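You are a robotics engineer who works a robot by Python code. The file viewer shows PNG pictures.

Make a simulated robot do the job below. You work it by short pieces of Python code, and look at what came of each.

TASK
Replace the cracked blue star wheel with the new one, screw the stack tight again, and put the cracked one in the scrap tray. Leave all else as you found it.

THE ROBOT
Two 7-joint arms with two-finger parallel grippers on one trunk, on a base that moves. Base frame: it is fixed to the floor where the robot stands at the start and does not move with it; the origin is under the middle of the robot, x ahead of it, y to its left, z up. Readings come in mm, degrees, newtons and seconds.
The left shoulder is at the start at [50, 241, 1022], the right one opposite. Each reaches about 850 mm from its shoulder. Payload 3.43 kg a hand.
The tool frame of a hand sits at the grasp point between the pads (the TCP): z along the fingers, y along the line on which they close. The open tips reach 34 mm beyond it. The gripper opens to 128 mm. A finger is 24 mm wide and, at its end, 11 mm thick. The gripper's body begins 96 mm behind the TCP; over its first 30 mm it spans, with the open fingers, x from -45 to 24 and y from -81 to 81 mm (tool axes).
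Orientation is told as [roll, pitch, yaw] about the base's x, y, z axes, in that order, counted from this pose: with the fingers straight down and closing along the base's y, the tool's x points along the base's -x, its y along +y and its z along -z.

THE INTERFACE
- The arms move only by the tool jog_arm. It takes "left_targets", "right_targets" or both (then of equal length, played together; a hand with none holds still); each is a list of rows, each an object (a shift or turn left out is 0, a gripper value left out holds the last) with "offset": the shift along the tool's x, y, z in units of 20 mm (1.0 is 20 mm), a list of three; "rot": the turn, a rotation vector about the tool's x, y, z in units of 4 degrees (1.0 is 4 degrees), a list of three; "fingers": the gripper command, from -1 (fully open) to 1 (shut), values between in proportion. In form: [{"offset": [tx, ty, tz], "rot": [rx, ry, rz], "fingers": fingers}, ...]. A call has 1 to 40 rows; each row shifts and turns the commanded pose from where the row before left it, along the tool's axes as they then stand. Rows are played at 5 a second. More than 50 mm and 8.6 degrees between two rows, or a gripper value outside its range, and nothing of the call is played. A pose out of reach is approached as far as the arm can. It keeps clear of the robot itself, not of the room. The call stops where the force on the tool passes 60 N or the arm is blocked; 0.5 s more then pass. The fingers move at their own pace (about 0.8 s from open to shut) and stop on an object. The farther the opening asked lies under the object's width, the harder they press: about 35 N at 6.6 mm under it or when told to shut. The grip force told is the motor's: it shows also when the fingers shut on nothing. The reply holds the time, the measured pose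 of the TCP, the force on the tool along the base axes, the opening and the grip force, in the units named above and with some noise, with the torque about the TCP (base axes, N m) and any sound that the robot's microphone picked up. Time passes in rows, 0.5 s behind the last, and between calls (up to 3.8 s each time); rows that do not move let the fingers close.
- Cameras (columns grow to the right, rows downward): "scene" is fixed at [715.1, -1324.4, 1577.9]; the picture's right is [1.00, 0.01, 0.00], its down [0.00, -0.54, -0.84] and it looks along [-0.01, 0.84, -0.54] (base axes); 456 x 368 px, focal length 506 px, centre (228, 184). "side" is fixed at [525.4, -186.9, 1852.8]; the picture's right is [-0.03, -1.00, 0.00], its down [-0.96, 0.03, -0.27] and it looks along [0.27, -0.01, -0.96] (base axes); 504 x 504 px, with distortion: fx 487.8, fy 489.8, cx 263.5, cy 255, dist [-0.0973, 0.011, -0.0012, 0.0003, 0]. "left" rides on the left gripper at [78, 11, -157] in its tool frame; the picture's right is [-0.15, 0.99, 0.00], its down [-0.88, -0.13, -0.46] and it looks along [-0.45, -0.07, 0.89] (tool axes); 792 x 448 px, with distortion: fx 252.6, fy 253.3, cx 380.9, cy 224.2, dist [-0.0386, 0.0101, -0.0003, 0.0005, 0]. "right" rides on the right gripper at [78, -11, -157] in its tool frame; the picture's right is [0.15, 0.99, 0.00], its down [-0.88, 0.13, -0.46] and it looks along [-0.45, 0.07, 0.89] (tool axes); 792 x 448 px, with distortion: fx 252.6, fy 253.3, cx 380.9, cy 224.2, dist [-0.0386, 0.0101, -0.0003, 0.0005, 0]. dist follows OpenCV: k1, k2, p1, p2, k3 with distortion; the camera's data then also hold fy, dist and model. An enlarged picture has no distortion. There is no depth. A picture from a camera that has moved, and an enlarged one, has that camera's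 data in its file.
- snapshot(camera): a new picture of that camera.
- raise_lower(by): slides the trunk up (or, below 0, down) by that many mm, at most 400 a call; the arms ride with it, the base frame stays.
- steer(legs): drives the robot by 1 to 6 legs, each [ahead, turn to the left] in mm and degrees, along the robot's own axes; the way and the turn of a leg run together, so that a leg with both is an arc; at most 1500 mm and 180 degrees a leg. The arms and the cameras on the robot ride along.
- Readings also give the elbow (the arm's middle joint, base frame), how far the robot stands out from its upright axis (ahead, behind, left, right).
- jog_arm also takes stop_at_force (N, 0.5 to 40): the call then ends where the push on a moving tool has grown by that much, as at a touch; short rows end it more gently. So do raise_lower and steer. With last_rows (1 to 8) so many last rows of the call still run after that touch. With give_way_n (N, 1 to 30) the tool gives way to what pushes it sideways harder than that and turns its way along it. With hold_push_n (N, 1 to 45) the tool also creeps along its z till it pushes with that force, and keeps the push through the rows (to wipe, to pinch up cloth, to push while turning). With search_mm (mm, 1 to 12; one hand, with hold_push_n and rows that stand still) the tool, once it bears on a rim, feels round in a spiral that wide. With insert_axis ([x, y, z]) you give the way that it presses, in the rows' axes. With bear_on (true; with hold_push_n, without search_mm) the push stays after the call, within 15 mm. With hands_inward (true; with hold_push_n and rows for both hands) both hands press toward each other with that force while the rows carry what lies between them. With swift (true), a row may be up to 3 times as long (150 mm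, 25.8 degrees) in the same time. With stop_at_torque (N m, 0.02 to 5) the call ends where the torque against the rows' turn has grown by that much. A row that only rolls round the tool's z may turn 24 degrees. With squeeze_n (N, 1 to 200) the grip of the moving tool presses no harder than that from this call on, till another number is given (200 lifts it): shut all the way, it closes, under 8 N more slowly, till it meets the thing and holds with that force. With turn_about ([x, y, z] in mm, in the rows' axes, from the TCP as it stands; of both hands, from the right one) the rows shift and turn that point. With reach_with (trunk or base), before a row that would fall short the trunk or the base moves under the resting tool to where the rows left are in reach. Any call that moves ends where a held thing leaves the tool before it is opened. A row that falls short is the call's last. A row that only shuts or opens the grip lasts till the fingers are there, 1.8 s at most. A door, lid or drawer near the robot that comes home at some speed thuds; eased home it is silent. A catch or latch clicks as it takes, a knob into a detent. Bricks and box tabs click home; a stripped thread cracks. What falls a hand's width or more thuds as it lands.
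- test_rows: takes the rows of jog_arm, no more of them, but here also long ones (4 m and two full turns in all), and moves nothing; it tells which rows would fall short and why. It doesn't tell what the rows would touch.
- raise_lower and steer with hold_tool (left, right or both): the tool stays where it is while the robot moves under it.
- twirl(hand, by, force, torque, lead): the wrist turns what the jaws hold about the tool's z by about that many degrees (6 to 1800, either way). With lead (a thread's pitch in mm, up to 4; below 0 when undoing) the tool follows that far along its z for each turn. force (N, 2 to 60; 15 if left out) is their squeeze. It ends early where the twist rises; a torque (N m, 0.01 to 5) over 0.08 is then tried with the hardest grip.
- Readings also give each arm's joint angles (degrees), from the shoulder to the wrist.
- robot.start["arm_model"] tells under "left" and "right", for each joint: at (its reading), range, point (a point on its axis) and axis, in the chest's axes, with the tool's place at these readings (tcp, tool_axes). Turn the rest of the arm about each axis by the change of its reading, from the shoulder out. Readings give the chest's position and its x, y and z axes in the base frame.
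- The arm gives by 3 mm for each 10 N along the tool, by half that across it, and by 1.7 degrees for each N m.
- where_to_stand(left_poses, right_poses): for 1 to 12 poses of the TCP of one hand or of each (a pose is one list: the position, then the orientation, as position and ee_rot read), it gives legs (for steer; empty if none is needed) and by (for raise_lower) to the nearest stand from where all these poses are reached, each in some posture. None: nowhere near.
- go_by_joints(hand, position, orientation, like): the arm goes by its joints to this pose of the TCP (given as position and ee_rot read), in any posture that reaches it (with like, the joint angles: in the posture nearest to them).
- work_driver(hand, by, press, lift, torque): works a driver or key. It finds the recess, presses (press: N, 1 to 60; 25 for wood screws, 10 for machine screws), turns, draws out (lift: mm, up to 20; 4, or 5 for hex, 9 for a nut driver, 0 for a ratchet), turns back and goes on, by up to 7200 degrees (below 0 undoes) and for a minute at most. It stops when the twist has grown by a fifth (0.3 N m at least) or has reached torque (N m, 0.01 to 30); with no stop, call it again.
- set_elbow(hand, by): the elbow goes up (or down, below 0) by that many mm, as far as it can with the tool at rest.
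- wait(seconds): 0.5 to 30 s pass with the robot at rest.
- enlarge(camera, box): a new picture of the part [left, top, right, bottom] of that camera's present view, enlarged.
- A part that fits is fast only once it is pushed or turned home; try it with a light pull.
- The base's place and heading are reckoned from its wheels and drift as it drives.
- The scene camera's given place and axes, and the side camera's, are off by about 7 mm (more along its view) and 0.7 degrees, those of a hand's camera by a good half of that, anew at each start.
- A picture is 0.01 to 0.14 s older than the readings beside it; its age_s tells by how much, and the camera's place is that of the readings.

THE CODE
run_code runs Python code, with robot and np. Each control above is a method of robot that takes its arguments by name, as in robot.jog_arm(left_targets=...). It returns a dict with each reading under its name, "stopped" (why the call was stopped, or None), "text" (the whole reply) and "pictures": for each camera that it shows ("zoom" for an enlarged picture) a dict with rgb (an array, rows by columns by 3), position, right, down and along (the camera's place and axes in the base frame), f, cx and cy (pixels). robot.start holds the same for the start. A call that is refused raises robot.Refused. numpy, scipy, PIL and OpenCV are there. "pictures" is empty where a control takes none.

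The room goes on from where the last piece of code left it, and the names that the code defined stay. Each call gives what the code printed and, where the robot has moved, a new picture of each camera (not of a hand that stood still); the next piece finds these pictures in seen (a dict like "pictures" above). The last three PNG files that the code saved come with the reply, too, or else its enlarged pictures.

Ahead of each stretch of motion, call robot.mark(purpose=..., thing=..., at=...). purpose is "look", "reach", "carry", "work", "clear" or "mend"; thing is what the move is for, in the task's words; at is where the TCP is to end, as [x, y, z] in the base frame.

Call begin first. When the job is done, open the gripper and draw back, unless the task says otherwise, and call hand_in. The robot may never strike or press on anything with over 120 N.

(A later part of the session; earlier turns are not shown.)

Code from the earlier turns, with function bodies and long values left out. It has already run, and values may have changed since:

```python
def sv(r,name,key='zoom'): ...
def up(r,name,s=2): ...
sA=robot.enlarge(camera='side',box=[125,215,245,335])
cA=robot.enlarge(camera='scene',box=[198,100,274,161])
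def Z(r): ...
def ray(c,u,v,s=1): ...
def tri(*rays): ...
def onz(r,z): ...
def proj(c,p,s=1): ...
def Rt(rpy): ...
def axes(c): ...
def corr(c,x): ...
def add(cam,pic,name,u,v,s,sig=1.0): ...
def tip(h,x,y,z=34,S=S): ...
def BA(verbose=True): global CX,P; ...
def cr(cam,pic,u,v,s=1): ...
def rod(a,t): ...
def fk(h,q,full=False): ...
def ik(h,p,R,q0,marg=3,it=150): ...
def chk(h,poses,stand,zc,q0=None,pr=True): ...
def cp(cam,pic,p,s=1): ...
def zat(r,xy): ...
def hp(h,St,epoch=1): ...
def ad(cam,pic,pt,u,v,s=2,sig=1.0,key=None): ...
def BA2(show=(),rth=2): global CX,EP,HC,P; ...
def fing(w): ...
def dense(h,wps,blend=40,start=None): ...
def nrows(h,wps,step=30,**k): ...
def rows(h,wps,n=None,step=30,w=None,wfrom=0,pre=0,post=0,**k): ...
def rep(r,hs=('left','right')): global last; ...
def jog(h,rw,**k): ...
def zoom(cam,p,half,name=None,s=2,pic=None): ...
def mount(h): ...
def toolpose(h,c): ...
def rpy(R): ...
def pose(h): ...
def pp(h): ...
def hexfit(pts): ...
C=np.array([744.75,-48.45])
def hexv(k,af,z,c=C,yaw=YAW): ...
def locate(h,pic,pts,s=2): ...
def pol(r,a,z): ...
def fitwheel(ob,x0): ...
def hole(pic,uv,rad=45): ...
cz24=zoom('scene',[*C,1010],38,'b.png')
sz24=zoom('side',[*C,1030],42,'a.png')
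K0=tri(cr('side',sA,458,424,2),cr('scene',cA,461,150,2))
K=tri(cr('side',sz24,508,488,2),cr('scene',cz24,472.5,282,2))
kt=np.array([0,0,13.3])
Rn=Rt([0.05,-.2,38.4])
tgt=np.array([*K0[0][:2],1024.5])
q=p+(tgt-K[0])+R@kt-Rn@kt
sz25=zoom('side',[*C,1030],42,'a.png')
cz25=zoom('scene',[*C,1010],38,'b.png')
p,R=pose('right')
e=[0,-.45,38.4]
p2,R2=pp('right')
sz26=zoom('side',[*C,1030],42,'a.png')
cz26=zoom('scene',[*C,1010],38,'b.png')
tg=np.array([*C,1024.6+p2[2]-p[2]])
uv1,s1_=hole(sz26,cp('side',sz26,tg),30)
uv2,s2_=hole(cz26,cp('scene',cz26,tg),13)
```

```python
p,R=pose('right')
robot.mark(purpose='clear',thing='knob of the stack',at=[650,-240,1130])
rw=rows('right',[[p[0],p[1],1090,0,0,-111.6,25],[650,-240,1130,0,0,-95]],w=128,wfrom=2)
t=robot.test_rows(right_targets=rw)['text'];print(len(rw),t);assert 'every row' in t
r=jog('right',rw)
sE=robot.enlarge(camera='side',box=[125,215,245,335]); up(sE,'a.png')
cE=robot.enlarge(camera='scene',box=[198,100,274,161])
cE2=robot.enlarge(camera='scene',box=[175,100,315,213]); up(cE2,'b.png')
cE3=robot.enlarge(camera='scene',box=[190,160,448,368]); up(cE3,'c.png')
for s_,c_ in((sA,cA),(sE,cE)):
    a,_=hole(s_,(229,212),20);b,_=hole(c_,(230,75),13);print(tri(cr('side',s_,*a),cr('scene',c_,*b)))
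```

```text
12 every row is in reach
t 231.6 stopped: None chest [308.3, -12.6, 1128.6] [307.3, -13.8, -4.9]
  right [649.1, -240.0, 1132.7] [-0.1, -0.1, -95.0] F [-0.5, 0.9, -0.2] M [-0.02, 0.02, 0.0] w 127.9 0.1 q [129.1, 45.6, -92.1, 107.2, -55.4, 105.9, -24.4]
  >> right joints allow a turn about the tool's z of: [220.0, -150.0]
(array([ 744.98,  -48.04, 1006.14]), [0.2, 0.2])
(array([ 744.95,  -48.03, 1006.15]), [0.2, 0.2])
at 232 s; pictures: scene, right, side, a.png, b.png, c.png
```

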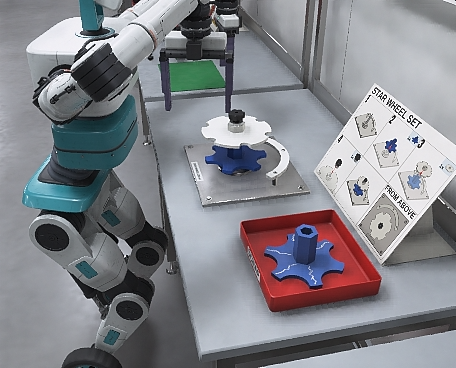

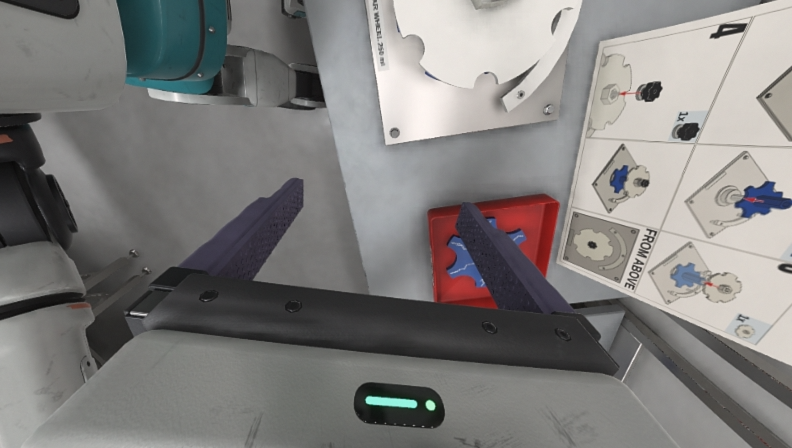

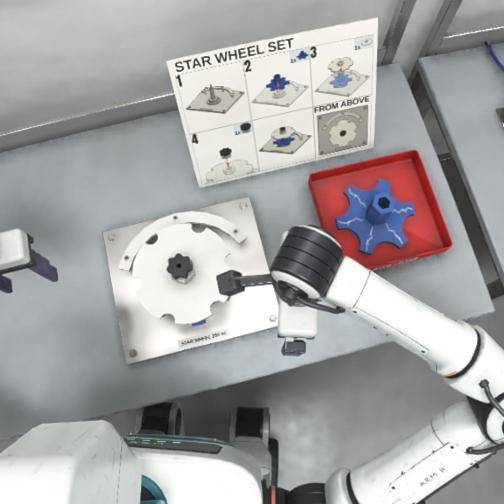

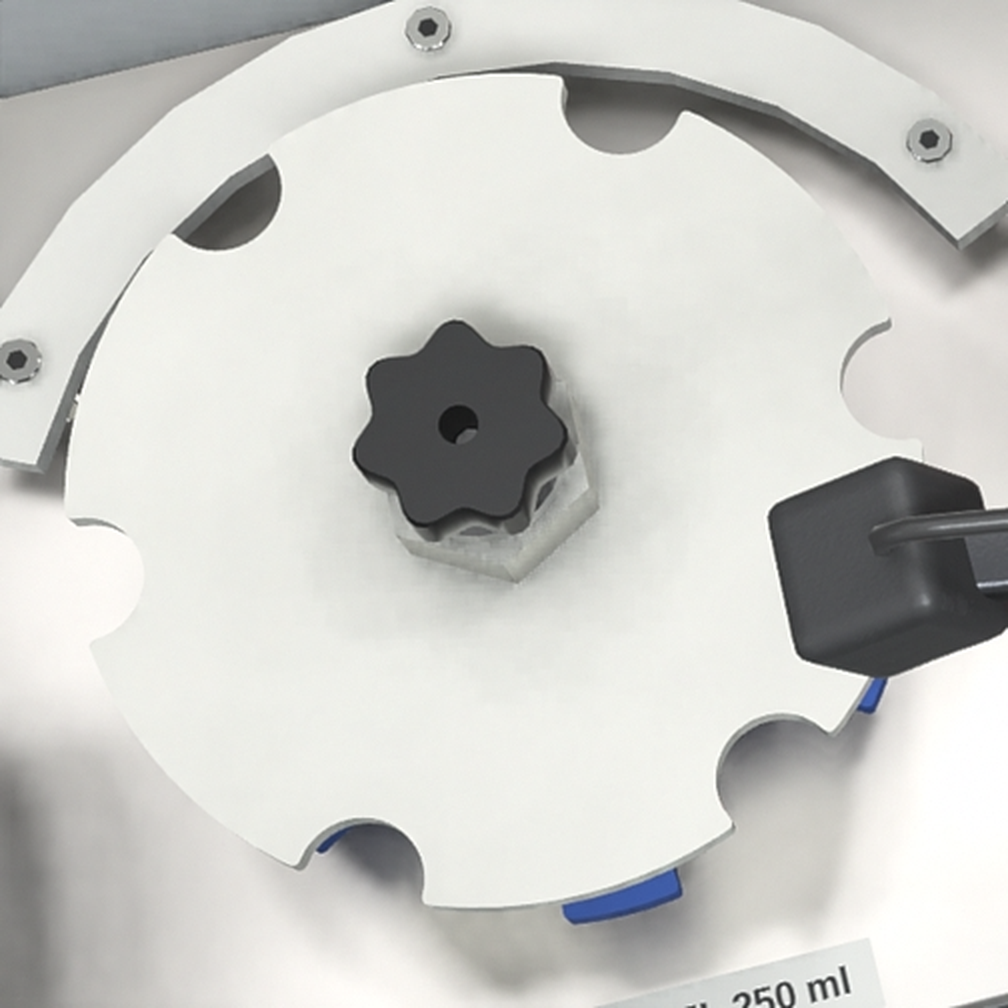

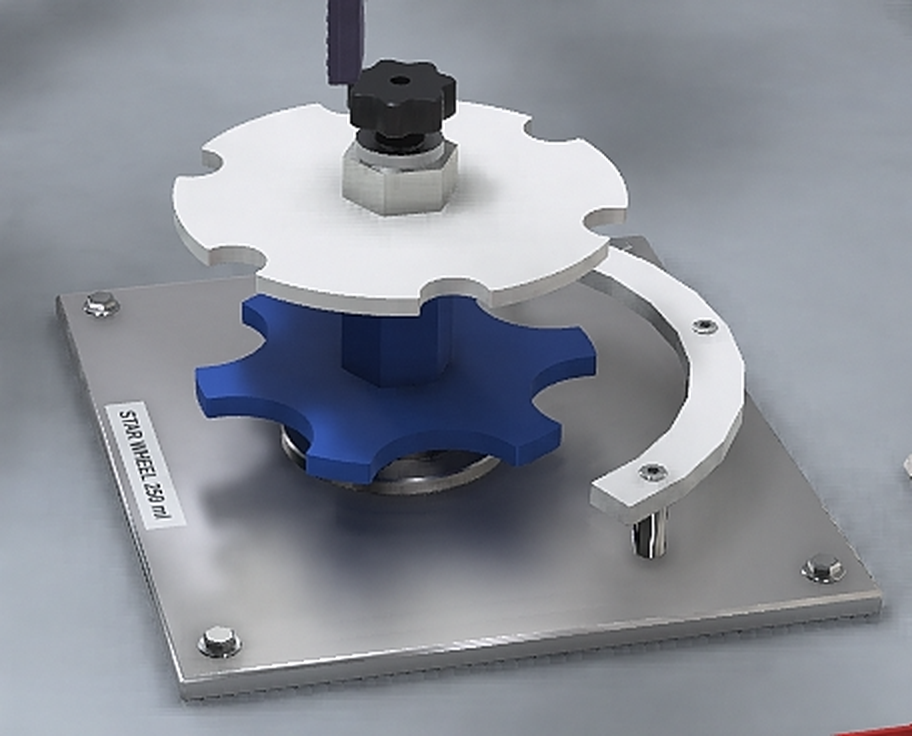

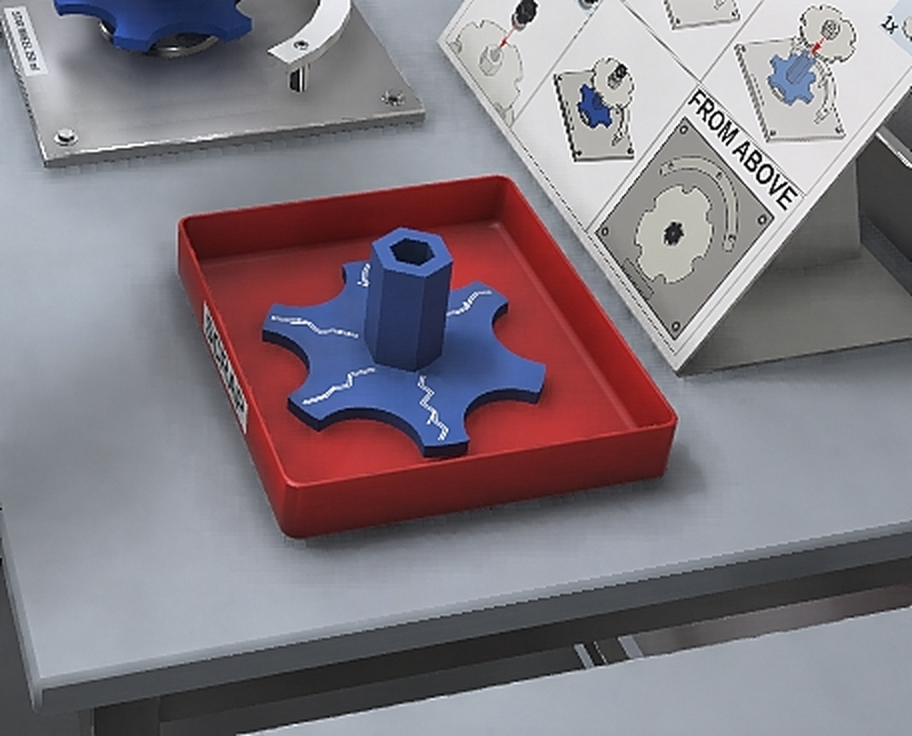

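Request:
hand_in()

```text
Handed in.
```

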